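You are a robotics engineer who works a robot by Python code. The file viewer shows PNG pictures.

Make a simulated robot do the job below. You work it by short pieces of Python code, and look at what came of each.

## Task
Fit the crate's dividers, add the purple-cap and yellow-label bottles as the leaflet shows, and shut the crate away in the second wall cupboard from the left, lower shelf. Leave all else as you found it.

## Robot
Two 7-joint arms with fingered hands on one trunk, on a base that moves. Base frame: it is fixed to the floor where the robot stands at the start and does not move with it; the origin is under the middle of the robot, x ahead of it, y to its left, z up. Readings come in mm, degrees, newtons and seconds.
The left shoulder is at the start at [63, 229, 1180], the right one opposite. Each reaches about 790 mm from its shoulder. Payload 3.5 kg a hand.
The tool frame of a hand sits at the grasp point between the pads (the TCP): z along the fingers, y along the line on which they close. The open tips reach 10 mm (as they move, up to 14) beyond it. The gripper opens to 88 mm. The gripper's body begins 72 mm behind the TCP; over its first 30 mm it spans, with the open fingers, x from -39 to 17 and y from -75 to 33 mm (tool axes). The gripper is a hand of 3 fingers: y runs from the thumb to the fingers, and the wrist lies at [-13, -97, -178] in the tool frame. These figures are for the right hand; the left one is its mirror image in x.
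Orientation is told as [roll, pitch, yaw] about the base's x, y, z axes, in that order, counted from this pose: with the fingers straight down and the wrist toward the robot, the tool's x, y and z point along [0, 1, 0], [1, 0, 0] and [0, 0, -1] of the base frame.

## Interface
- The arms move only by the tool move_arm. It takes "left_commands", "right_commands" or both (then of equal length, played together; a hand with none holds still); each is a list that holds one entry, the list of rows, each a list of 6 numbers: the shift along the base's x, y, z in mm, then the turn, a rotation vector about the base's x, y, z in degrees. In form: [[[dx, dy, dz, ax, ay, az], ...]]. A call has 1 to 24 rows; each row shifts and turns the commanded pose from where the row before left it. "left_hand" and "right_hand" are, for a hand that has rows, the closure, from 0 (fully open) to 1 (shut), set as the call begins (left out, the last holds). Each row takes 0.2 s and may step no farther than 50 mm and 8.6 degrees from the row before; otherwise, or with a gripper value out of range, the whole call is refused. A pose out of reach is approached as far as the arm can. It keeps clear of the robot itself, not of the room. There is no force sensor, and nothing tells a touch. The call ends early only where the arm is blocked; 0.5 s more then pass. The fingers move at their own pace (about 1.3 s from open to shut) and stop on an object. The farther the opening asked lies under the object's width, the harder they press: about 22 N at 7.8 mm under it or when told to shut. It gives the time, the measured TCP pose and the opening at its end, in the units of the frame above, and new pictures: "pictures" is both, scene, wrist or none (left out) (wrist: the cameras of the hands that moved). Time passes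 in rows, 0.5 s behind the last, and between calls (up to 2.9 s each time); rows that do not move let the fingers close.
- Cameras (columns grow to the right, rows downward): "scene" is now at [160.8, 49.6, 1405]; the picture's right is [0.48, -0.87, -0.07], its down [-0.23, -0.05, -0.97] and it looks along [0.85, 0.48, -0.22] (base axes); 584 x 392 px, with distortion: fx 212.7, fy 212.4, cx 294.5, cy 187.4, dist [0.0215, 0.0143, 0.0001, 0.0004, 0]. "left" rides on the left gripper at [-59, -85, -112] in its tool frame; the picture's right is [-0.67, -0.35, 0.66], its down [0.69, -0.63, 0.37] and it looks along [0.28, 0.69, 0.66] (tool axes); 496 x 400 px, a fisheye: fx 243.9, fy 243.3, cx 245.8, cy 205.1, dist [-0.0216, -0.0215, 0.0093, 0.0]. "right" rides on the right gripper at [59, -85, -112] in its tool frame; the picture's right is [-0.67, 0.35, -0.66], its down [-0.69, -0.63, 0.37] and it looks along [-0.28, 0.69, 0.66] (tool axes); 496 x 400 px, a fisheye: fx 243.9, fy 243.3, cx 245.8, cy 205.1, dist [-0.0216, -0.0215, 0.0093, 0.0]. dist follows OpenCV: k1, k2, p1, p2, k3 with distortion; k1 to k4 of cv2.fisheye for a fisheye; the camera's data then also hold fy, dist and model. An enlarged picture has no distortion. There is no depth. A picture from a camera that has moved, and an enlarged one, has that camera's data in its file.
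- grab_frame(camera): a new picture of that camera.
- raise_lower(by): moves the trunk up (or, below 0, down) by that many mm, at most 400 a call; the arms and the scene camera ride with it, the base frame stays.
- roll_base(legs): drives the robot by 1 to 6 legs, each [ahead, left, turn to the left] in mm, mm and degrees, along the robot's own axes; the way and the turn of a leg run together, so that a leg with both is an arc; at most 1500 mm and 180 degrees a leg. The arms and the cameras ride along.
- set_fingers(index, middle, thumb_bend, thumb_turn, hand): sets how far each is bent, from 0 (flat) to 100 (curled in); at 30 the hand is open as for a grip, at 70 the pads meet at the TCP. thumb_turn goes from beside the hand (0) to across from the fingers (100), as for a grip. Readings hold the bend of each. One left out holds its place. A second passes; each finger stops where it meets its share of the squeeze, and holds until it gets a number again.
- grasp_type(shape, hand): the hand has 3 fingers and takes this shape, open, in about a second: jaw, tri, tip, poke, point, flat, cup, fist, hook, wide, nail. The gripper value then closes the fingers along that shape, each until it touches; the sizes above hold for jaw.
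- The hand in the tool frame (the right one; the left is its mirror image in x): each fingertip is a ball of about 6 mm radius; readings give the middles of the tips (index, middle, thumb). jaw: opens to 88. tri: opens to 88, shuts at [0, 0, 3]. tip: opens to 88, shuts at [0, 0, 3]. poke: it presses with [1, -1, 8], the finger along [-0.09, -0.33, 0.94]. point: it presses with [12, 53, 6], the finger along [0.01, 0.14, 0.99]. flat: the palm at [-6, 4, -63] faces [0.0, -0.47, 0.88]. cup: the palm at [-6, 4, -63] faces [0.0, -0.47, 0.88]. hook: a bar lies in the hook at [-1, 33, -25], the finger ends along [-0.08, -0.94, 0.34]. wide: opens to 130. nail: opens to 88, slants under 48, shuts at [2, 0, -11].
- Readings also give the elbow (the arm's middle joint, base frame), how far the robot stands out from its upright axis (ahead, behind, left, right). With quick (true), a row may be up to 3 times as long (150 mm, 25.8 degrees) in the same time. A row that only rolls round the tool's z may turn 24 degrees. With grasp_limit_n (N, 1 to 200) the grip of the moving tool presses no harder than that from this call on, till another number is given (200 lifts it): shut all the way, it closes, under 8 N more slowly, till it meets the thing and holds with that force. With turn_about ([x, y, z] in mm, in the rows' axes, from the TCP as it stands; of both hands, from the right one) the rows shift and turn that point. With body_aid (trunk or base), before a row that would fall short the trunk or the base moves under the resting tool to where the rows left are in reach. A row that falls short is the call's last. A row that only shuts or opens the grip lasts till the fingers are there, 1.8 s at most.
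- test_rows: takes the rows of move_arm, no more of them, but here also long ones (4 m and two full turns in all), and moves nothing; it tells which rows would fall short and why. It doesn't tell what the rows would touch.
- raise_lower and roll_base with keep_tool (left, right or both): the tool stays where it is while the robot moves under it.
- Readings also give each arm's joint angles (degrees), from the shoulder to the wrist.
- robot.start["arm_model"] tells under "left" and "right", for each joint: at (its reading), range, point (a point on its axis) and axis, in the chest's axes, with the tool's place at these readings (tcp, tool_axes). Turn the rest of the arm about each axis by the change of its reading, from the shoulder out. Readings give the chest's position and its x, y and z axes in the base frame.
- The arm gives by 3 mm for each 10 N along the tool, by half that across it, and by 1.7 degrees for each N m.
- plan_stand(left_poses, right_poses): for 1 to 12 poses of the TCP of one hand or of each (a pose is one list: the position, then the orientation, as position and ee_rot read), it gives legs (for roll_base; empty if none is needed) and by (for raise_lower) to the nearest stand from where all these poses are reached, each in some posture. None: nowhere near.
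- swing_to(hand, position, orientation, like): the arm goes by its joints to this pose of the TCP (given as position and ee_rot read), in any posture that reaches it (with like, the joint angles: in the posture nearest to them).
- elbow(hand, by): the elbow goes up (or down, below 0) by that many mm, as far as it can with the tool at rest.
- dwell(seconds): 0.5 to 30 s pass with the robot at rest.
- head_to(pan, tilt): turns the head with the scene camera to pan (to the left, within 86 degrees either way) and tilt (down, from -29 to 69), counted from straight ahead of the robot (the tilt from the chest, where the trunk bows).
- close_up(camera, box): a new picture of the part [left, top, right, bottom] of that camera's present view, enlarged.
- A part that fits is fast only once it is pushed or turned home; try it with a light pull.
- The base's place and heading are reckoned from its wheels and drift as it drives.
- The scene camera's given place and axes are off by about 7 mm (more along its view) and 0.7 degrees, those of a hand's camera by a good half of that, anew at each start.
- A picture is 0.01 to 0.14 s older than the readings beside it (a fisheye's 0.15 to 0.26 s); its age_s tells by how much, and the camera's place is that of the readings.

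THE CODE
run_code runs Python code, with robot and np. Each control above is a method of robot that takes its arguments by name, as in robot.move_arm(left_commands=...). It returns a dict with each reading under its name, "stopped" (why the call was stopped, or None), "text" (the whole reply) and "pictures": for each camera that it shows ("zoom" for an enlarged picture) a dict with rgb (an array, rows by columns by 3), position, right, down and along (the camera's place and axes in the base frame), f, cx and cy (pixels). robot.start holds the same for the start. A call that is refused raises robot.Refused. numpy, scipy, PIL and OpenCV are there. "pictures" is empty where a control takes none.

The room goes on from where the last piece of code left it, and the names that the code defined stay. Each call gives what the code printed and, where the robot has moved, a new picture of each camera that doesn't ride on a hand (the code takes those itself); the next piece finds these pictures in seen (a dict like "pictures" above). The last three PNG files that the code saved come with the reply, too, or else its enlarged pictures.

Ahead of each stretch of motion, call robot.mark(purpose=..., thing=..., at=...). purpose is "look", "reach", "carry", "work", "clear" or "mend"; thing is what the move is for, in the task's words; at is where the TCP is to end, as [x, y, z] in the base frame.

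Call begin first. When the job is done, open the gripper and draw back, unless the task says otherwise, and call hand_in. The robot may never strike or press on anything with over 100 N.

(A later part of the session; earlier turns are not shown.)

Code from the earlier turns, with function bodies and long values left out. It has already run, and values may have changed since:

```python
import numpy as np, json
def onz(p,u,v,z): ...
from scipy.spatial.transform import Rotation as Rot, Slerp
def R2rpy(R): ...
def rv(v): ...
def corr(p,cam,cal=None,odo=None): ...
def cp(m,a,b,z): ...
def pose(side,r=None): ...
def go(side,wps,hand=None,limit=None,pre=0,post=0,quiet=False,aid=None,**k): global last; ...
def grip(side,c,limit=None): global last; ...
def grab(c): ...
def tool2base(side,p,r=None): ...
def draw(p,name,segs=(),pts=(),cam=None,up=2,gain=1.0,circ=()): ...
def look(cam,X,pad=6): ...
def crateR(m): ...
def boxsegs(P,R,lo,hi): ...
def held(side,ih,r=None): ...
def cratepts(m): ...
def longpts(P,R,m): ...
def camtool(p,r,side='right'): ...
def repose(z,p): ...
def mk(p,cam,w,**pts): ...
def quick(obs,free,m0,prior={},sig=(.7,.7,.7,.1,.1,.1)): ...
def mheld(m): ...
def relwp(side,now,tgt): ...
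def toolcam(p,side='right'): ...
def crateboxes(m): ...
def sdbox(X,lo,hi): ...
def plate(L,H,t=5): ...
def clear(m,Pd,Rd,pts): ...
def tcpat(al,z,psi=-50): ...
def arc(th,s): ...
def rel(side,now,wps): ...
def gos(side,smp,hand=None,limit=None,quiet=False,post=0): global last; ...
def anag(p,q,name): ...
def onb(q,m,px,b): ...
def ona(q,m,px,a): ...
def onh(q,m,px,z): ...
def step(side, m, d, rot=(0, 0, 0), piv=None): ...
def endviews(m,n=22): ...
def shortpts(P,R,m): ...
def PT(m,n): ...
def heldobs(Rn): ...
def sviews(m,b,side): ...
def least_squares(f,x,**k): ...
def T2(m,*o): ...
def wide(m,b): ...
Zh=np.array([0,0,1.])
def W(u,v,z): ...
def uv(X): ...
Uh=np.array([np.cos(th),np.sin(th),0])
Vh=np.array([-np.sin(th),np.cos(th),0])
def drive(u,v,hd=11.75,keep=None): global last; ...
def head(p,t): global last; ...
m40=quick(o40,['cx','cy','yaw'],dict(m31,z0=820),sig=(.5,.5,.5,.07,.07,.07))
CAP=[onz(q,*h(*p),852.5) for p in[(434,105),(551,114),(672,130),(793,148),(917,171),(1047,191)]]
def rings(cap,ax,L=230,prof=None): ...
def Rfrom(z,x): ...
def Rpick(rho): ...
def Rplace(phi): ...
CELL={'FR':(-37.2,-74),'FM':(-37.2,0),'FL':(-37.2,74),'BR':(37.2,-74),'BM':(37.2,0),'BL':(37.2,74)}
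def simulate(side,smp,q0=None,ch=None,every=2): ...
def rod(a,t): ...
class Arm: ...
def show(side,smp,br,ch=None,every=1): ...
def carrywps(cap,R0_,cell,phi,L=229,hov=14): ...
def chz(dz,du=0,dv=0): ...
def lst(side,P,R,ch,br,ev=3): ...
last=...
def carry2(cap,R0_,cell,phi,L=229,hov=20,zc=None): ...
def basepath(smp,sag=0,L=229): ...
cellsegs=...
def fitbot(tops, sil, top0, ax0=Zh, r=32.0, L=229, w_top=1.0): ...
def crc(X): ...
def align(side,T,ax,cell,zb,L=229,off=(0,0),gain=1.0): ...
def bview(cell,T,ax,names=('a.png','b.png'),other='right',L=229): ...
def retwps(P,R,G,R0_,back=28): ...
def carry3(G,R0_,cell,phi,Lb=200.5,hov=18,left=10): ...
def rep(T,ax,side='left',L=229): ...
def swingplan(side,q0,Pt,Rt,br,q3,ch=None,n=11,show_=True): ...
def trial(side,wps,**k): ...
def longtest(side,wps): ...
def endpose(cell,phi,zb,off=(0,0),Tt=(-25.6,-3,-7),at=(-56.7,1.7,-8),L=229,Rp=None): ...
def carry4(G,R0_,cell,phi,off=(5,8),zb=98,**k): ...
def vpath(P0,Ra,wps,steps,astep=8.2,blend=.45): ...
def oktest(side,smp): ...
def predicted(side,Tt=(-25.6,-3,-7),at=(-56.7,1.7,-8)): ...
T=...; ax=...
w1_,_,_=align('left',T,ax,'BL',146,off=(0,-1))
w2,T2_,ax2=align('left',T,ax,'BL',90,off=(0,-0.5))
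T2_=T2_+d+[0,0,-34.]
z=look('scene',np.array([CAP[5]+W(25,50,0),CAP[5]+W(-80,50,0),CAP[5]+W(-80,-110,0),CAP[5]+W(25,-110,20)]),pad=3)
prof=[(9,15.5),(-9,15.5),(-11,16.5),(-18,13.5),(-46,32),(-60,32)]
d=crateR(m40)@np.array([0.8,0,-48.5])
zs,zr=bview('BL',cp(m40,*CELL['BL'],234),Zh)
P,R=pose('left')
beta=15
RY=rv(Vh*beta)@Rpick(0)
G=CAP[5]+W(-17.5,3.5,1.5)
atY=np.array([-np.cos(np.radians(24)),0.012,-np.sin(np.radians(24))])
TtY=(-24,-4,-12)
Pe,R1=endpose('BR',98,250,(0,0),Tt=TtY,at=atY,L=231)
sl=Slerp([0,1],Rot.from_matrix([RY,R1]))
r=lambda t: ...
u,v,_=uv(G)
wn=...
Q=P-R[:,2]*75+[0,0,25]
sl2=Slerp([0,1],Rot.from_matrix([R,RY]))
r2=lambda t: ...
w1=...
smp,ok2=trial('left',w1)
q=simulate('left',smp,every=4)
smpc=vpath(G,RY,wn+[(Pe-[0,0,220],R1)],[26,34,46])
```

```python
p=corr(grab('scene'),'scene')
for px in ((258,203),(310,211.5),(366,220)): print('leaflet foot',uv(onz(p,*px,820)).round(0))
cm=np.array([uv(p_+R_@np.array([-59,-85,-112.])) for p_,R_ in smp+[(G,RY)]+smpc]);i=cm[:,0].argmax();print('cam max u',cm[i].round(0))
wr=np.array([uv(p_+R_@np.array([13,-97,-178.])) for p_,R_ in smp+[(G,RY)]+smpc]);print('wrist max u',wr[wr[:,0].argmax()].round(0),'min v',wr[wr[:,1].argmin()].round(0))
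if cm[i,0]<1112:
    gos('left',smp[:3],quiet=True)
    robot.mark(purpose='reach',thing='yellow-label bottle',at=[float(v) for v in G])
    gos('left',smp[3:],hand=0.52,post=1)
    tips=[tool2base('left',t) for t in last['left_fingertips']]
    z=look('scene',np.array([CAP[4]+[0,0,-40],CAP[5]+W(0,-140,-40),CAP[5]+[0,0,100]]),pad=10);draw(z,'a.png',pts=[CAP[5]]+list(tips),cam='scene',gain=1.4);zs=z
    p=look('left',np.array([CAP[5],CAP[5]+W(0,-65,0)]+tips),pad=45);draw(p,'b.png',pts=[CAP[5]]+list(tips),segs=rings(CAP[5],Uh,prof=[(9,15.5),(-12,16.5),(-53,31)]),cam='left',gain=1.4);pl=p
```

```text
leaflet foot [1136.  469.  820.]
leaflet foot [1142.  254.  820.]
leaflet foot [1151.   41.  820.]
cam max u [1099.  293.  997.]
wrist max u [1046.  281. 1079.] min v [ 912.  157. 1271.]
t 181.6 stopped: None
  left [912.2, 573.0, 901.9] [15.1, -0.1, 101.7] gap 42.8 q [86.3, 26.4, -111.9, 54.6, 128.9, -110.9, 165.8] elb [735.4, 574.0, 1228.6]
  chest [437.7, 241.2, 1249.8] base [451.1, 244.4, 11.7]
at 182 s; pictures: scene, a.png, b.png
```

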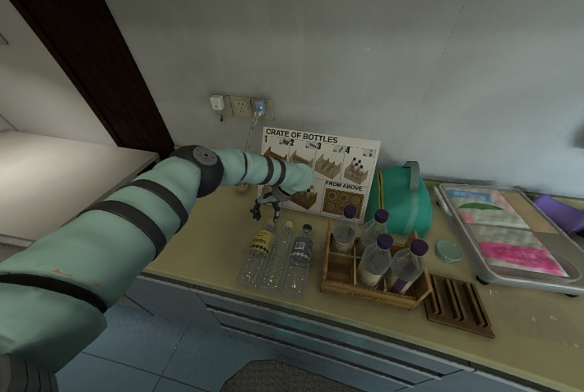

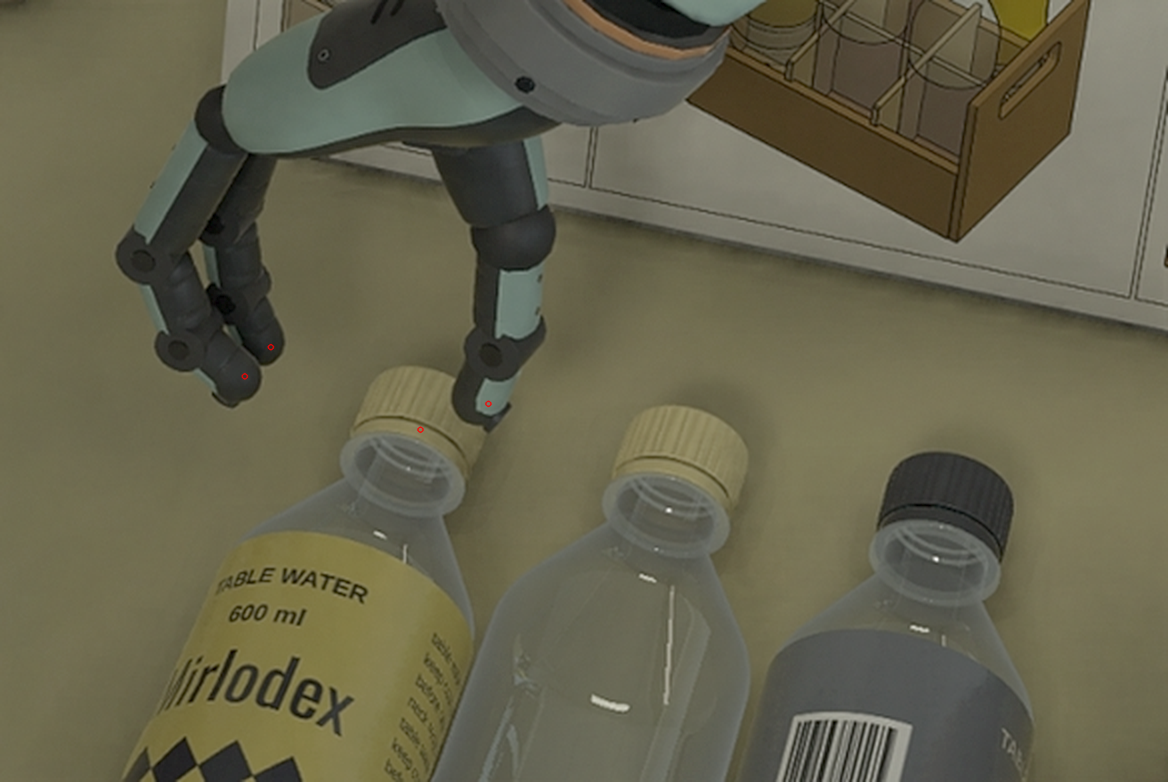

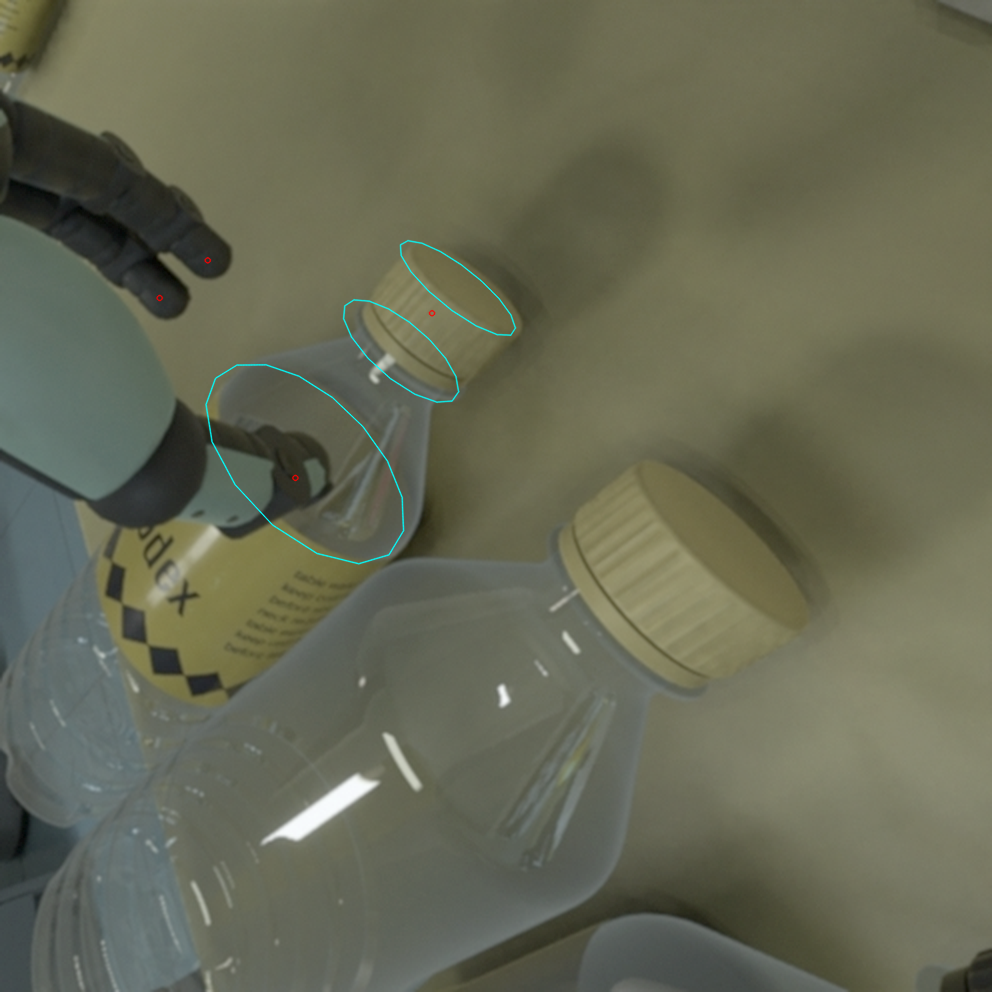

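```python
P,R=pose('left')
gos('left',vpath(P,R,[(G+[0,0,32],RY),(G,RY)],[22,20],blend=.2))
tips=[tool2base('left',t) for t in last['left_fingertips']]
z=look('scene',np.array([CAP[4]+[0,0,-40],CAP[5]+W(0,-140,-40),CAP[5]+[0,0,60]]),pad=10);draw(z,'c.png',pts=[CAP[5]]+list(tips),cam='scene',gain=1.4)
grip('left',1.0,8)
P,R=pose('left')
z=look('scene',np.array([W(790,620,820),W(790,330,820),W(1060,620,920),W(1060,330,900)]),pad=6);draw(z,'a.png',pts=CAP,cam='scene',gain=1.4);zs=z
p=look('left',np.array([P+W(30,0,0),P-W(50,0,0),P+W(0,30,0),P-W(0,30,0)]),pad=40);draw(p,'b.png',pts=[CAP[5]]+[tool2base('left',t) for t in last['left_fingertips']],cam='left',gain=1.4);pl=p
```

```text
t 182.8 stopped: None
  left [915.3, 579.1, 854.4] [15.2, -0.1, 101.7] gap 42.8 q [79.5, 20.5, -111.2, 42.3, 124.1, -107.3, 159.6] elb [730.5, 551.2, 1185.3]
  chest [438.3, 240.0, 1249.5] base [451.1, 244.4, 11.7]
t 184.1 stopped: None
  left [915.4, 579.2, 854.6] [15.1, -0.1, 101.7] gap 21.5 q [79.6, 20.5, -111.2, 42.5, 124.1, -107.2, 159.7] elb [730.2, 554.6, 1185.7]
  chest [438.3, 240.0, 1249.5] base [451.1, 244.4, 11.7]
  tips [[-5.3, 13.0, 3.9], [8.6, 18.0, 3.2], [-0.1, -20.6, 3.2]] [63.0, 59.0, 58.0, 100.0]
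at 184 s; pictures: scene, c.png, a.png, b.png
```

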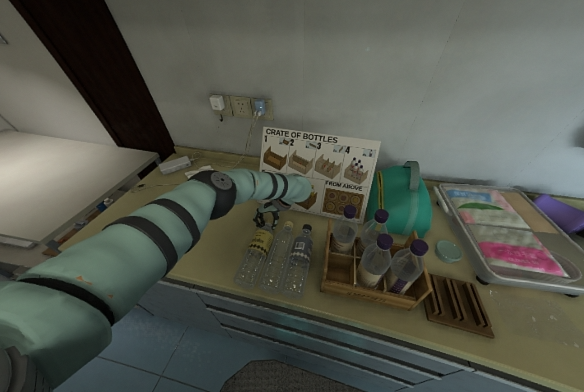

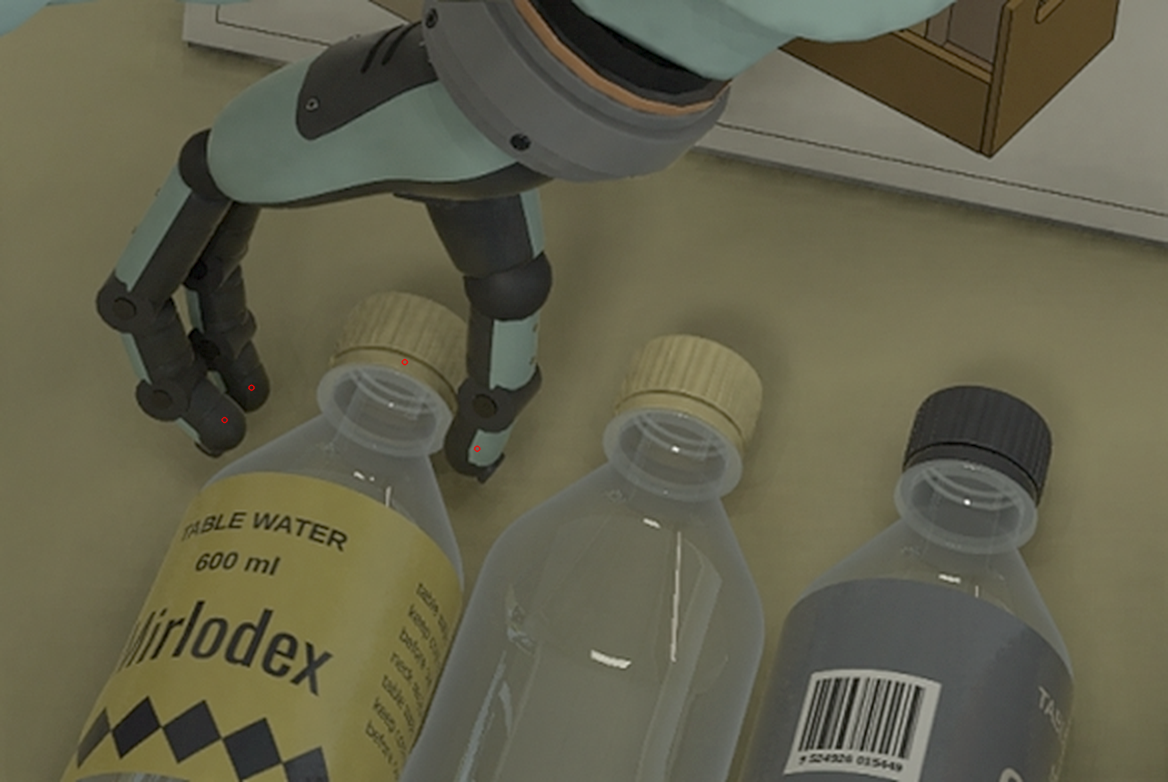

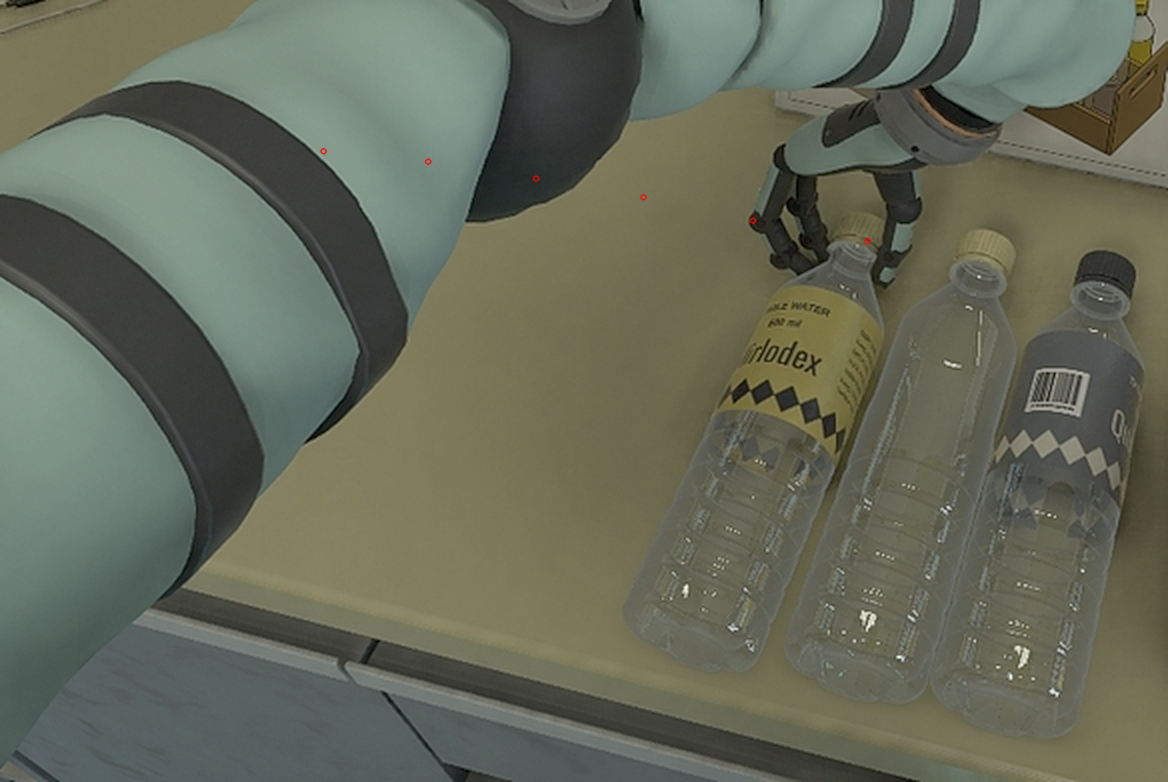

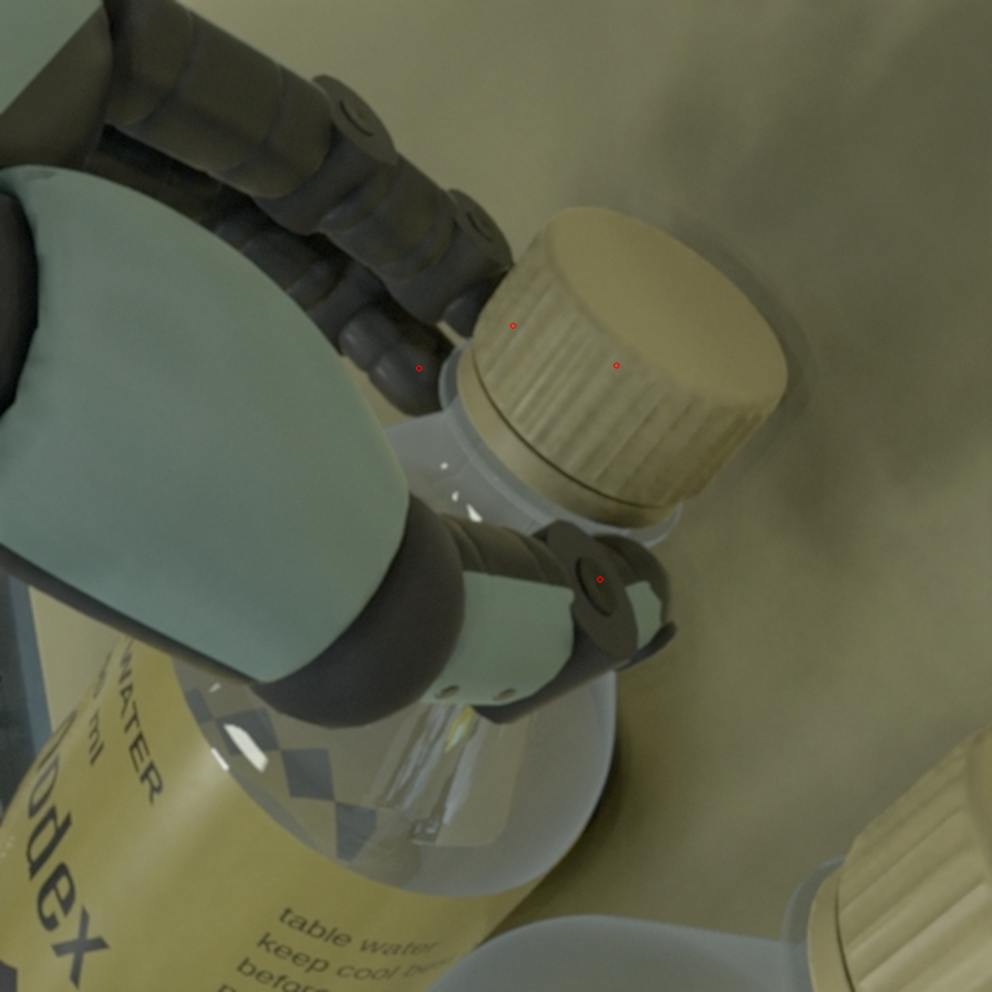

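```python
robot.mark(purpose='carry',thing='yellow-label bottle',at=[float(v) for v in cp(m40,*CELL['BR'],235)])
P,R=pose('left')
gos('left',vpath(P,R,[(G+W(0,8,25),r(.01)),(G+W(0,14,70),r(.03)),(G+W(0,14,115),r(.08))],[26,34]),post=1)
print(last['left_fingertips'],last['left_bend'])
T,ax=predicted('left',at=atY,Tt=TtY)
profY=[(9,15.5),(-9,15.5),(-55,31.5),(-210,31.5),(-222,22)]
z=look('scene',np.array([W(790,480,820),W(790,250,820),W(1060,480,1010),W(1060,250,1010)]),pad=6);draw(z,'a.png',segs=rings(T-9*ax,ax,prof=profY),cam='scene',gain=1.4);zs=z
P,R=pose('left')
p=look('left',np.array([P-R[:,0]*30,P+R[:,0]*50,P+W(0,30,0),P-W(0,30,0)]),pad=40);draw(p,'b.png',segs=rings(T-9*ax,ax,prof=profY),cam='left',gain=1.4);pl=p
p=look('right',np.array([T+[0,0,20],T-231*ax+[0,0,-40],T+W(40,0,0)]),pad=12);draw(p,'c.png',segs=rings(T-9*ax,ax,prof=profY),cam='right',gain=1.4);zr=p
```

```text
t 185.8 stopped: None
  left [913.0, 589.2, 969.9] [9.9, 5.3, 95.2] gap 19.9 q [94.0, 41.4, -108.9, 75.4, 123.2, -106.0, 164.7] elb [707.7, 631.5, 1292.9]
  chest [438.6, 240.2, 1249.5] base [451.1, 244.4, 11.7]
[[-5.6, 12.0, 3.9], [8.8, 15.9, 2.5], [-0.2, -18.9, 2.8]] [63.0, 61.0, 59.0, 100.0]
at 186 s; pictures: scene, a.png, b.png, c.png
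```

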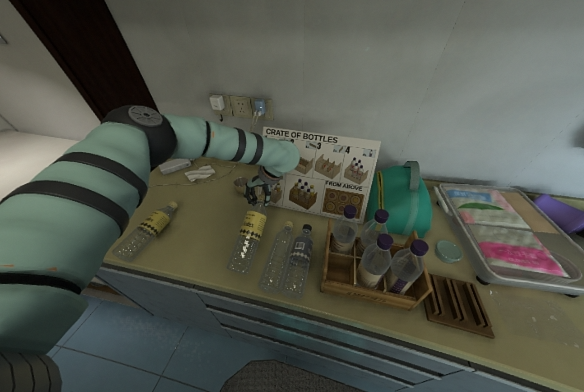

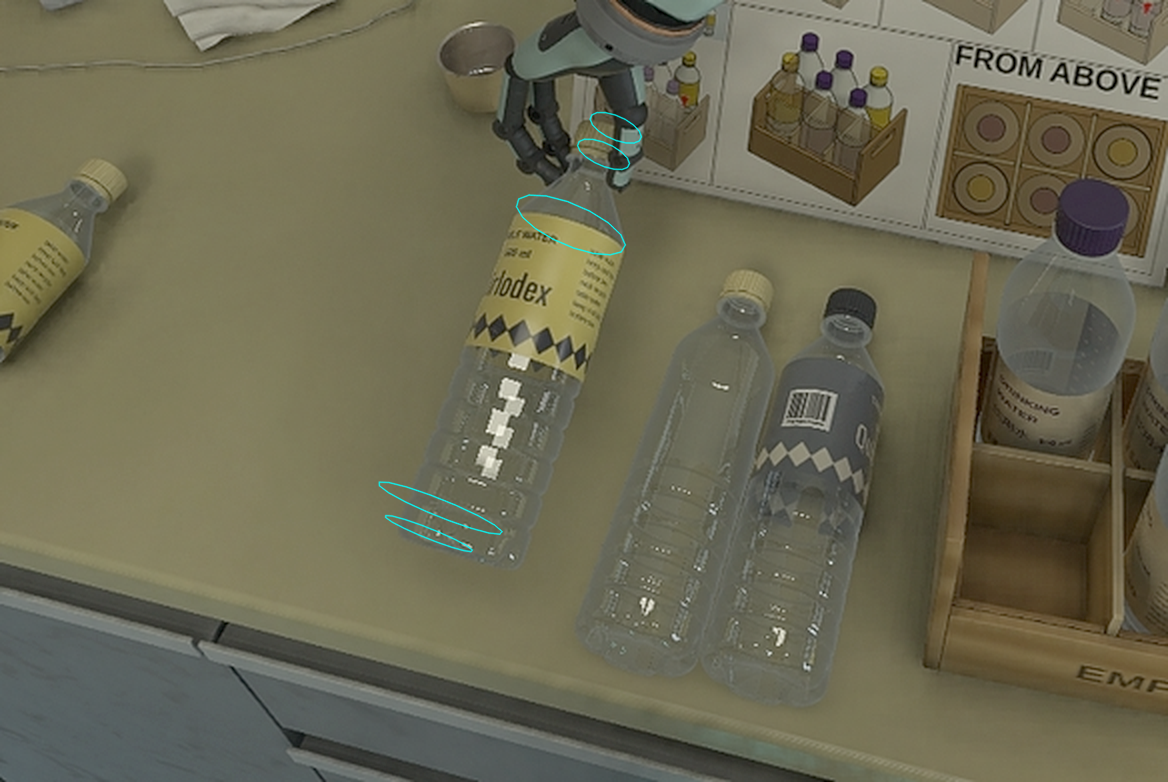

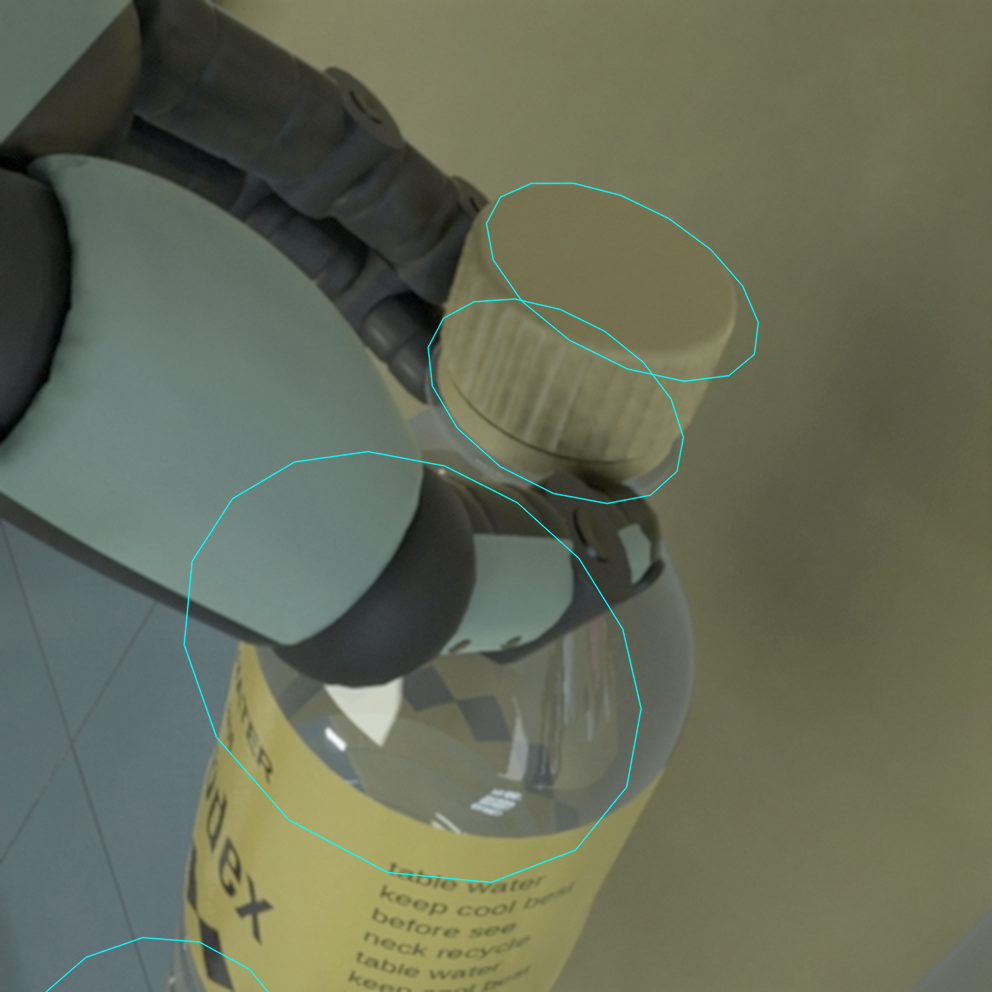

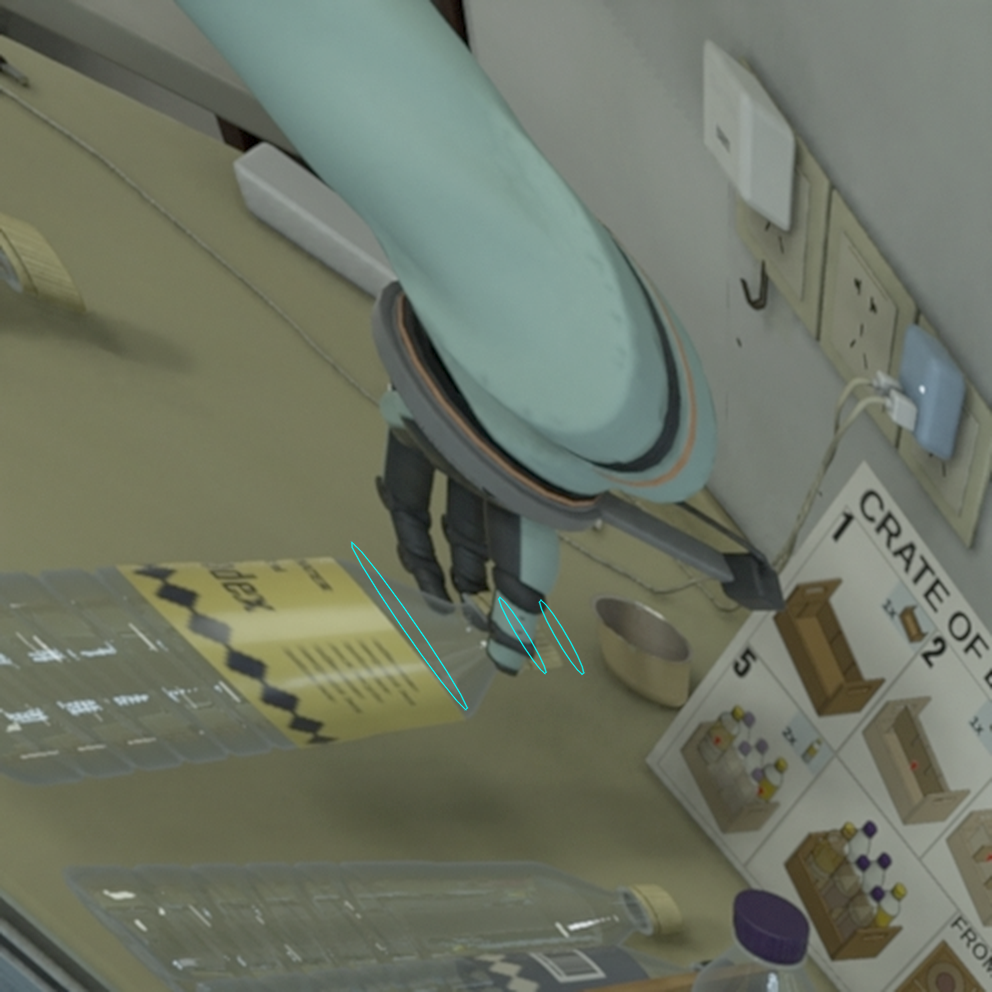

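```python
atY=np.array([-np.cos(np.radians(28)),0.03,-np.sin(np.radians(28))]);TtY=(-21,-3,-12)
Pe,R1=endpose('BR',98,260,(0,0),Tt=TtY,at=atY,L=231)
sl=Slerp([0,1],Rot.from_matrix([RY,R1]));r=lambda t:sl(t).as_matrix()
wn=[(W(u-2,v+5,1030),r(.18)),(W(u-10,v-35,1120),r(.44)),(W(990,285,1225),r(.76)),(W(985,205,Pe[2]),r(.97)),(Pe,R1)]
P,R=pose('left');smp=vpath(P,R,wn,[40,46,46,46,44])
print(np.array([np.r_[uv(p_-R_@atY*207),uv(p_)] for p_,R_ in smp]).round(0))
def bview(cell,T,ax,names=('a.png','b.png'),other='right',L=229,prof=None,zlo=50):
    c=cp(m40,*CELL[cell],0)
    box=np.array([c+[0,0,zlo],T+[0,0,20],T+W(0,40,0),T+W(0,-40,0),c+W(0,55,zlo+30),c+W(0,-55,zlo+30),c+W(-50,0,zlo),c+W(50,0,zlo+30)])
    S=rings(T-9*ax,ax,L,prof)+cellsegs(cell)
    z=look('scene',box,pad=5);draw(z,names[0],segs=S,cam='scene',gain=1.4)
    p=look(other,box,pad=8);draw(p,names[1],segs=S,cam=other,gain=1.4)
    return z,p
if oktest('left',smp):
    gos('left',smp,post=2);print(last['left_fingertips'],last['left_bend'])
    T,ax=predicted('left',at=atY,Tt=TtY);zs,zr=bview('BR',T,ax,L=231,prof=profY,zlo=190)
```

```text
[[ 819.  406.  919. 1013.  389.  989.]
 [ 824.  414.  942. 1011.  383. 1025.]
 [ 831.  415.  953. 1009.  374. 1051.]
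 [ 840.  414.  961. 1007.  364. 1074.]
 [ 851.  410.  969. 1005.  354. 1096.]
 [ 864.  404.  978. 1003.  344. 1119.]
 [ 877.  394.  986. 1000.  332. 1141.]
 [ 890.  381.  996.  998.  320. 1162.]
 [ 905.  366. 1006.  995.  308. 1184.]
 [ 919.  348. 1019.  992.  296. 1205.]
 [ 934.  326. 1032.  990.  282. 1226.]
 [ 949.  292. 1046.  988.  258. 1246.]
 [ 964.  255. 1061.  987.  233. 1265.]
 [ 976.  216. 1076.  985.  206. 1283.]
 [ 980.  173. 1080.  985.  167. 1287.]
 [ 981.  130. 1080.  985.  125. 1287.]
 [ 982.   86. 1080.  984.   83. 1287.]
 [ 983.   43. 1080.  984.   41. 1287.]
 [ 984.   -0. 1080.  984.   -1. 1287.]
 [ 984.  -22. 1080.  984.  -22. 1287.]]
20 every row is in reach
t 190.4 stopped: None
  left [966.2, 179.1, 1286.4] [-62.0, -1.6, 3.3] gap 19.1 q [98.5, 35.7, -69.3, 94.6, 71.2, -39.6, 124.4] elb [721.6, 589.2, 1327.6]
  chest [438.0, 240.2, 1249.2] base [451.1, 244.4, 11.7]
[[-5.6, 12.0, 3.9], [8.8, 15.9, 2.5], [-0.2, -18.9, 2.8]] [63.0, 61.0, 59.0, 100.0]
at 190 s; pictures: scene, a.png, b.png
```

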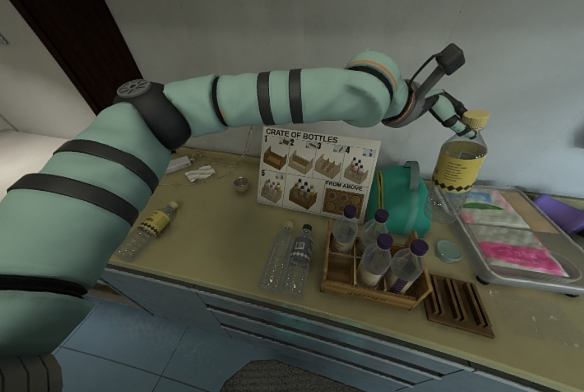

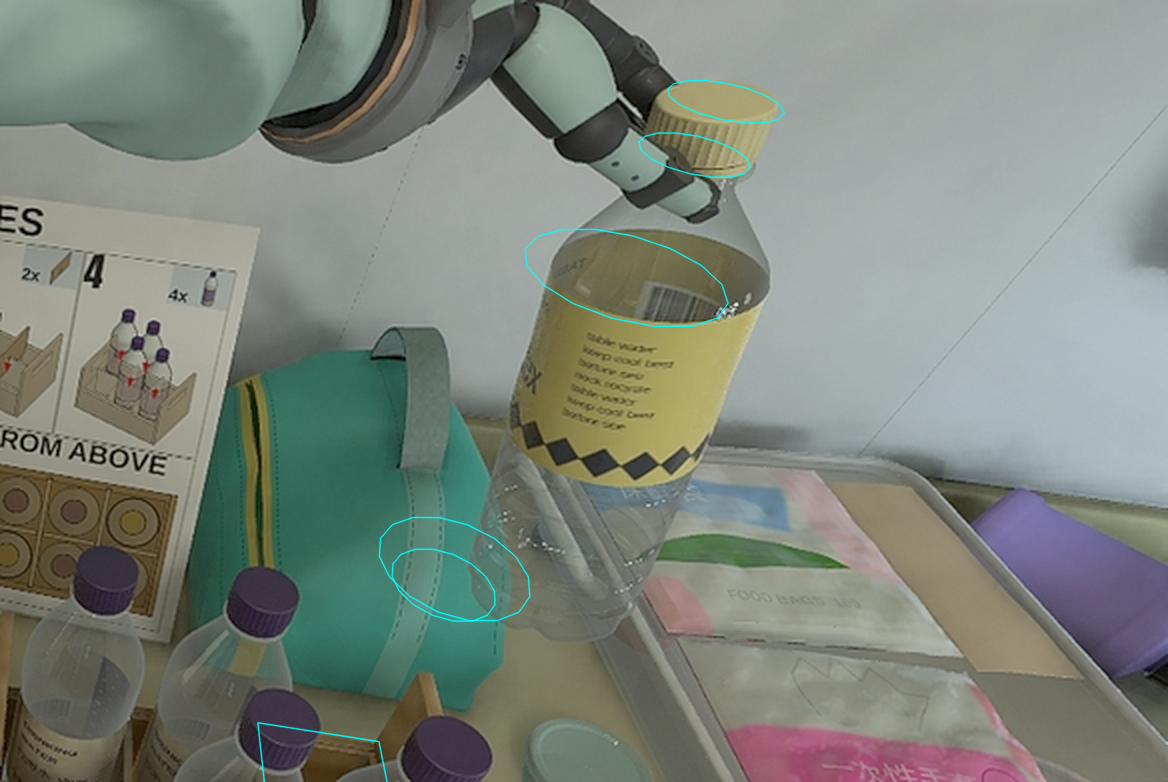

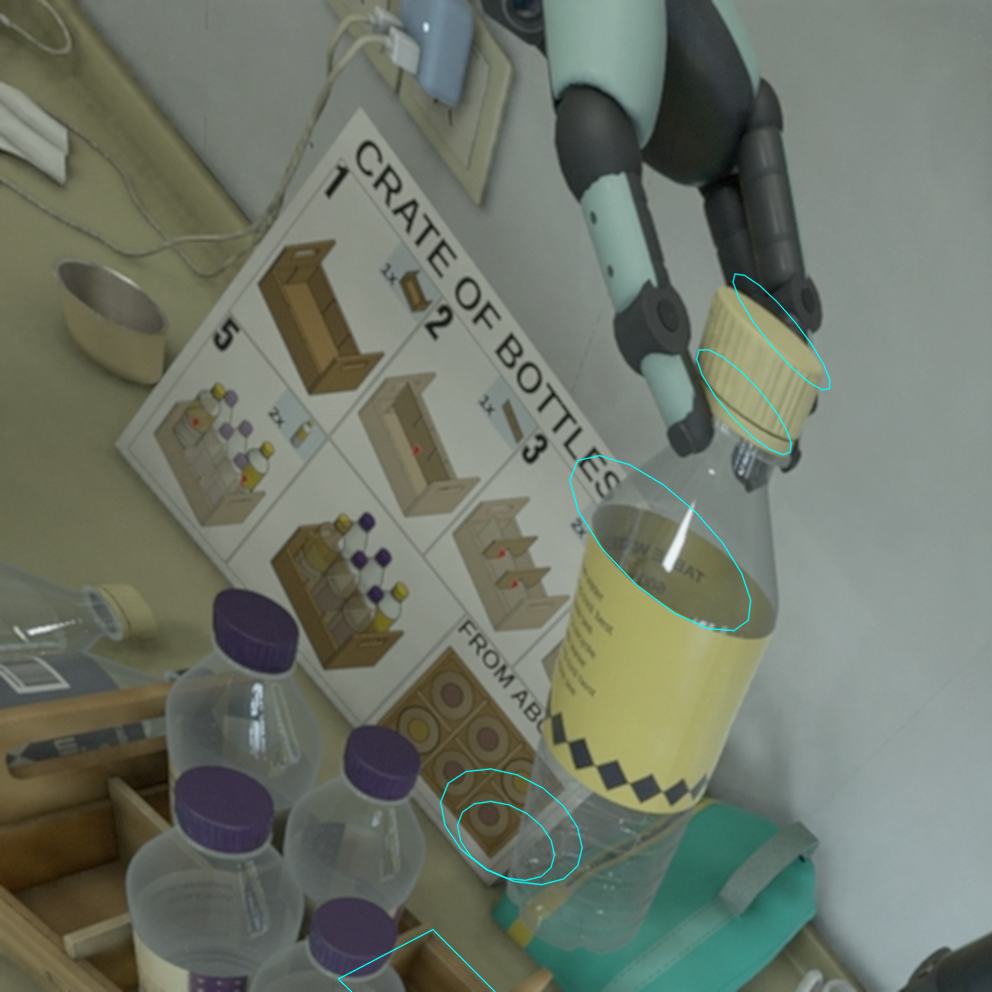

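```python
T,ax=fitbot([(zs,'scene',714,102),(zr,'right',773,328)],[(zs,'scene',549,278),(zs,'scene',513,398),(zs,'scene',484,520),(zs,'scene',762,305),(zs,'scene',713,433),(zr,'right',587,538),(zr,'right',555,680),(zr,'right',768,640),(zr,'right',713,778)],T,r=31.5)
rep(T,ax,L=231)
draw(zs,'a.png',segs=rings(T-9*ax,ax,231,profY),cam='scene',gain=1.4);draw(zr,'b.png',segs=rings(T-9*ax,ax,231,profY),cam='right',gain=1.4)
w1_,_,_=align('left',T,ax,'BR',246,L=231);w2,T2_,ax2=align('left',T,ax,'BR',175,L=231);w3,_,_=align('left',T,ax,'BR',8,L=231)
longtest('left',[w1_,w2,w3]);print(R2rpy(w2[1]))
```

```text
res [ -4.9 -16.9  -1.2  -1.6   1.4  -1.1  -4.  -18.9 -21.8  -1.4  16.5  -0.7   3.6  -0.5   3.4  -0.4  -0.2   0.1]
top [ 14.1 -78.8 493.6] base [ 82.9 -92.7 273.6] tilt [-17.1   3.5] top in tool [-28.8 -23.   -5.2] axis in tool [-48.6 -15.9 -25.8]
3 every row is in reach
[-62.   16.1   3.3]
at 190 s; pictures: scene, a.png, b.png
```

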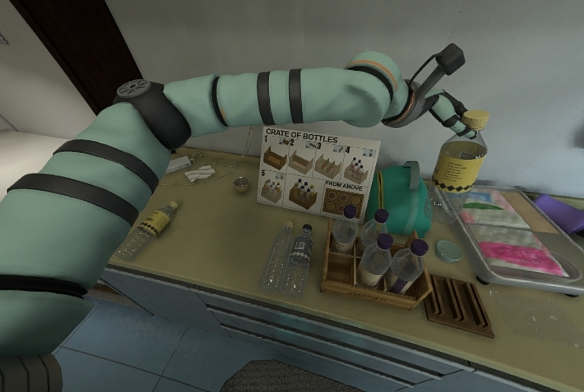

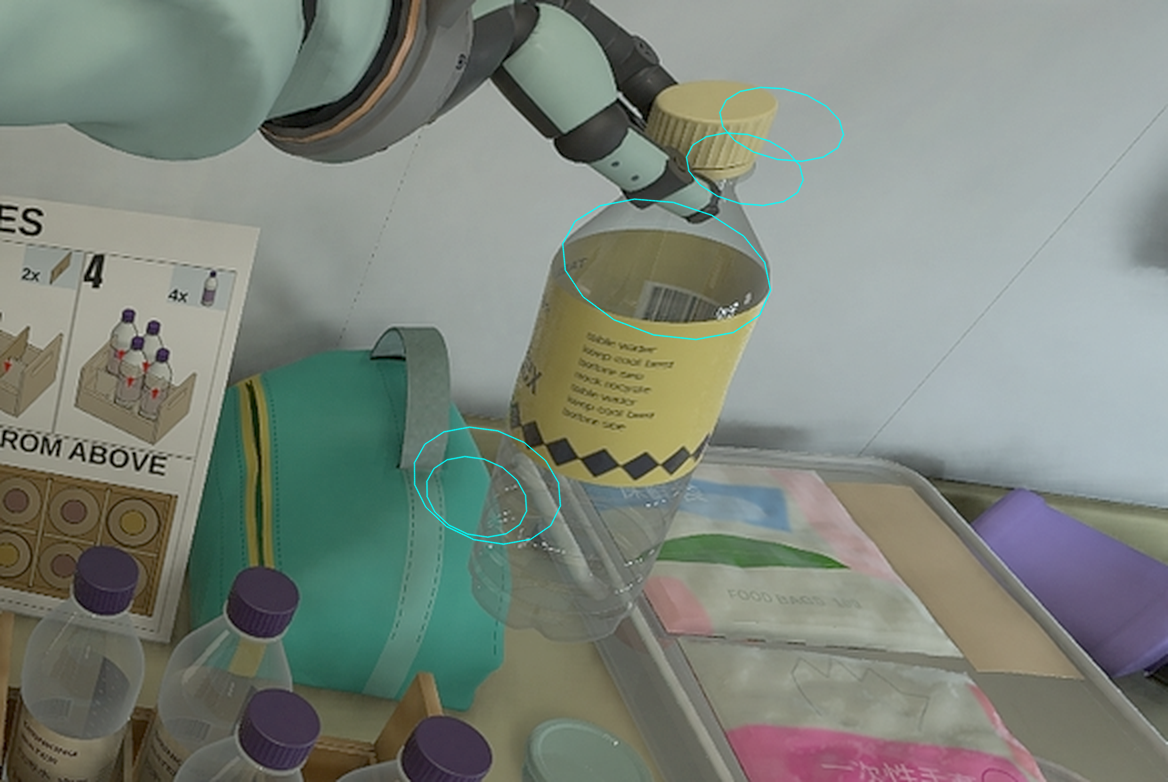

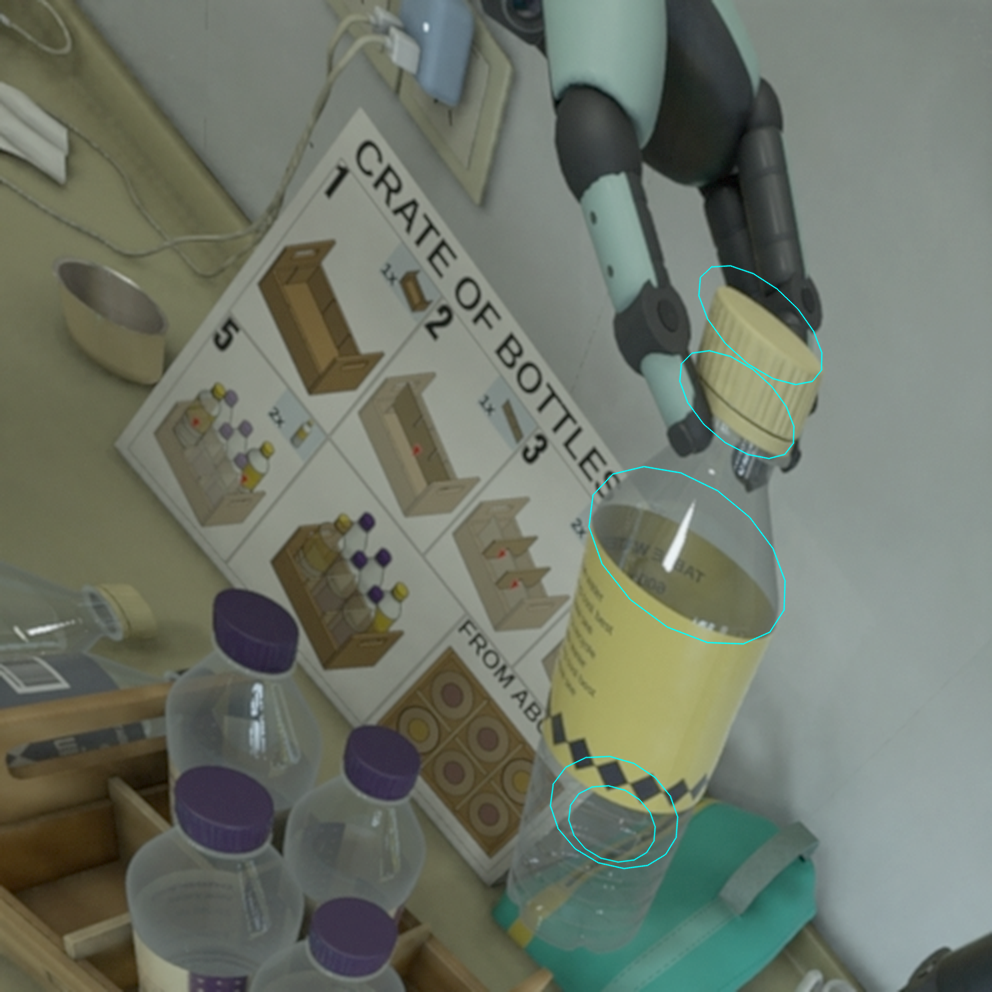

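```python
T0,_=predicted('left',at=atY,Tt=TtY)
a0=Zh+0.2*Vh;a0/=np.linalg.norm(a0)
T,ax=fitbot([(zs,'scene',714,102),(zr,'right',773,328)],[(zs,'scene',549,278),(zs,'scene',513,398),(zs,'scene',484,520),(zs,'scene',762,305),(zs,'scene',713,433),(zr,'right',587,538),(zr,'right',555,680),(zr,'right',768,640),(zr,'right',713,778)],T0,ax0=a0,r=31.5)
rep(T,ax,L=231)
draw(zs,'a.png',segs=rings(T-9*ax,ax,231,profY),cam='scene',gain=1.4);draw(zr,'b.png',segs=rings(T-9*ax,ax,231,profY),cam='right',gain=1.4)
w1_,_,_=align('left',T,ax,'BR',246,L=231);w2,T2_,ax2=align('left',T,ax,'BR',175,L=231);w3,_,_=align('left',T,ax,'BR',8,L=231)
longtest('left',[w1_,w2,w3]);print(R2rpy(w2[1]))
```

```text
res [-0.1  0.1 -0.4 -0.1  0.3  0.3 -0.8  0.8  0.  -0.6  0.7 -0.2  0.2 -1.3  0.9 -0.   0.1 -0. ]
top [ 35.  -70.4 489.6] base [  37.1 -117.9  263.6] tilt [-0.5 11.8] top in tool [-19.   -4.3 -14. ] axis in tool [-44.2  -1.3 -36.5]
3 every row is in reach
[-50.5   1.3   3.3]
at 190 s; pictures: scene, a.png, b.png
```

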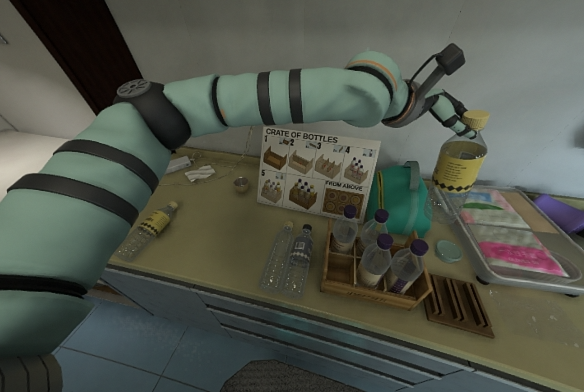

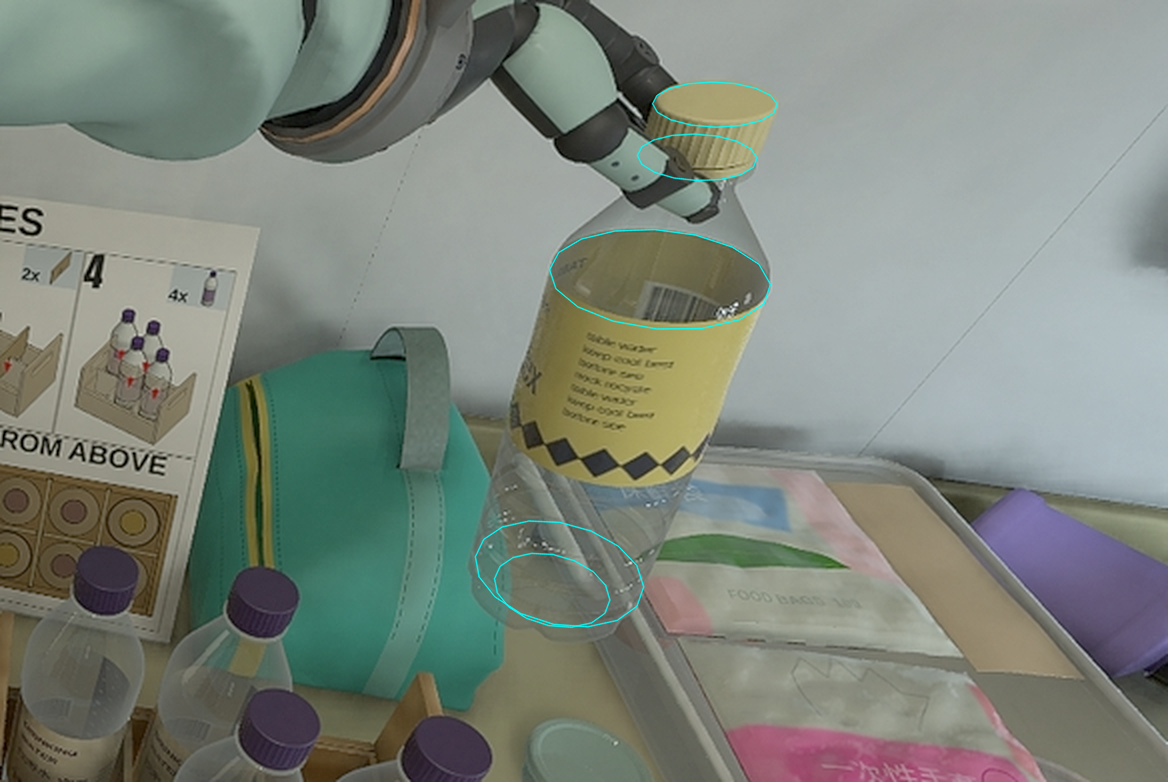

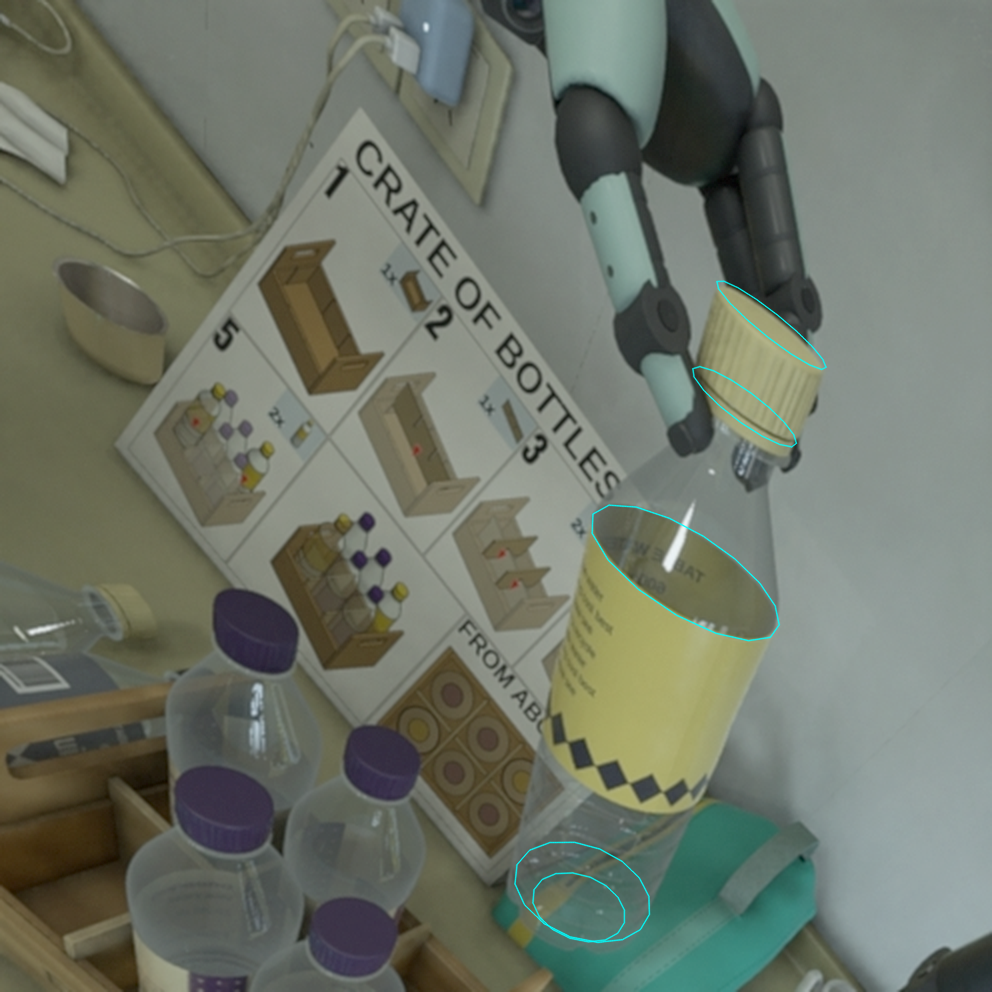

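```python
w1_,_,_=align('left',T,ax,'BR',240,L=231,off=(1,0));w2,T2_,ax2=align('left',T,ax,'BR',160,L=231,off=(1,0))
P,R=pose('left');gos('left',vpath(P,R,[w1_,w2],[20,28],astep=4.5,blend=.3),post=2)
zs,zr=bview('BR',T2_,ax2,L=231,prof=profY,zlo=90);print(last['left_fingertips'])
```

```text
t 192.6 stopped: None
  left [968.3, 181.3, 1188.0] [-50.5, 1.1, 3.0] gap 19.8 q [97.7, 32.3, -78.5, 93.2, 70.6, -41.6, 122.2] elb [732.7, 579.5, 1313.3]
  chest [439.8, 239.4, 1248.1] base [451.1, 244.4, 11.7]
[[-5.6, 12.0, 3.9], [8.8, 15.9, 2.5], [-0.8, -17.8, 2.3]]
at 193 s; pictures: scene, a.png, b.png
```

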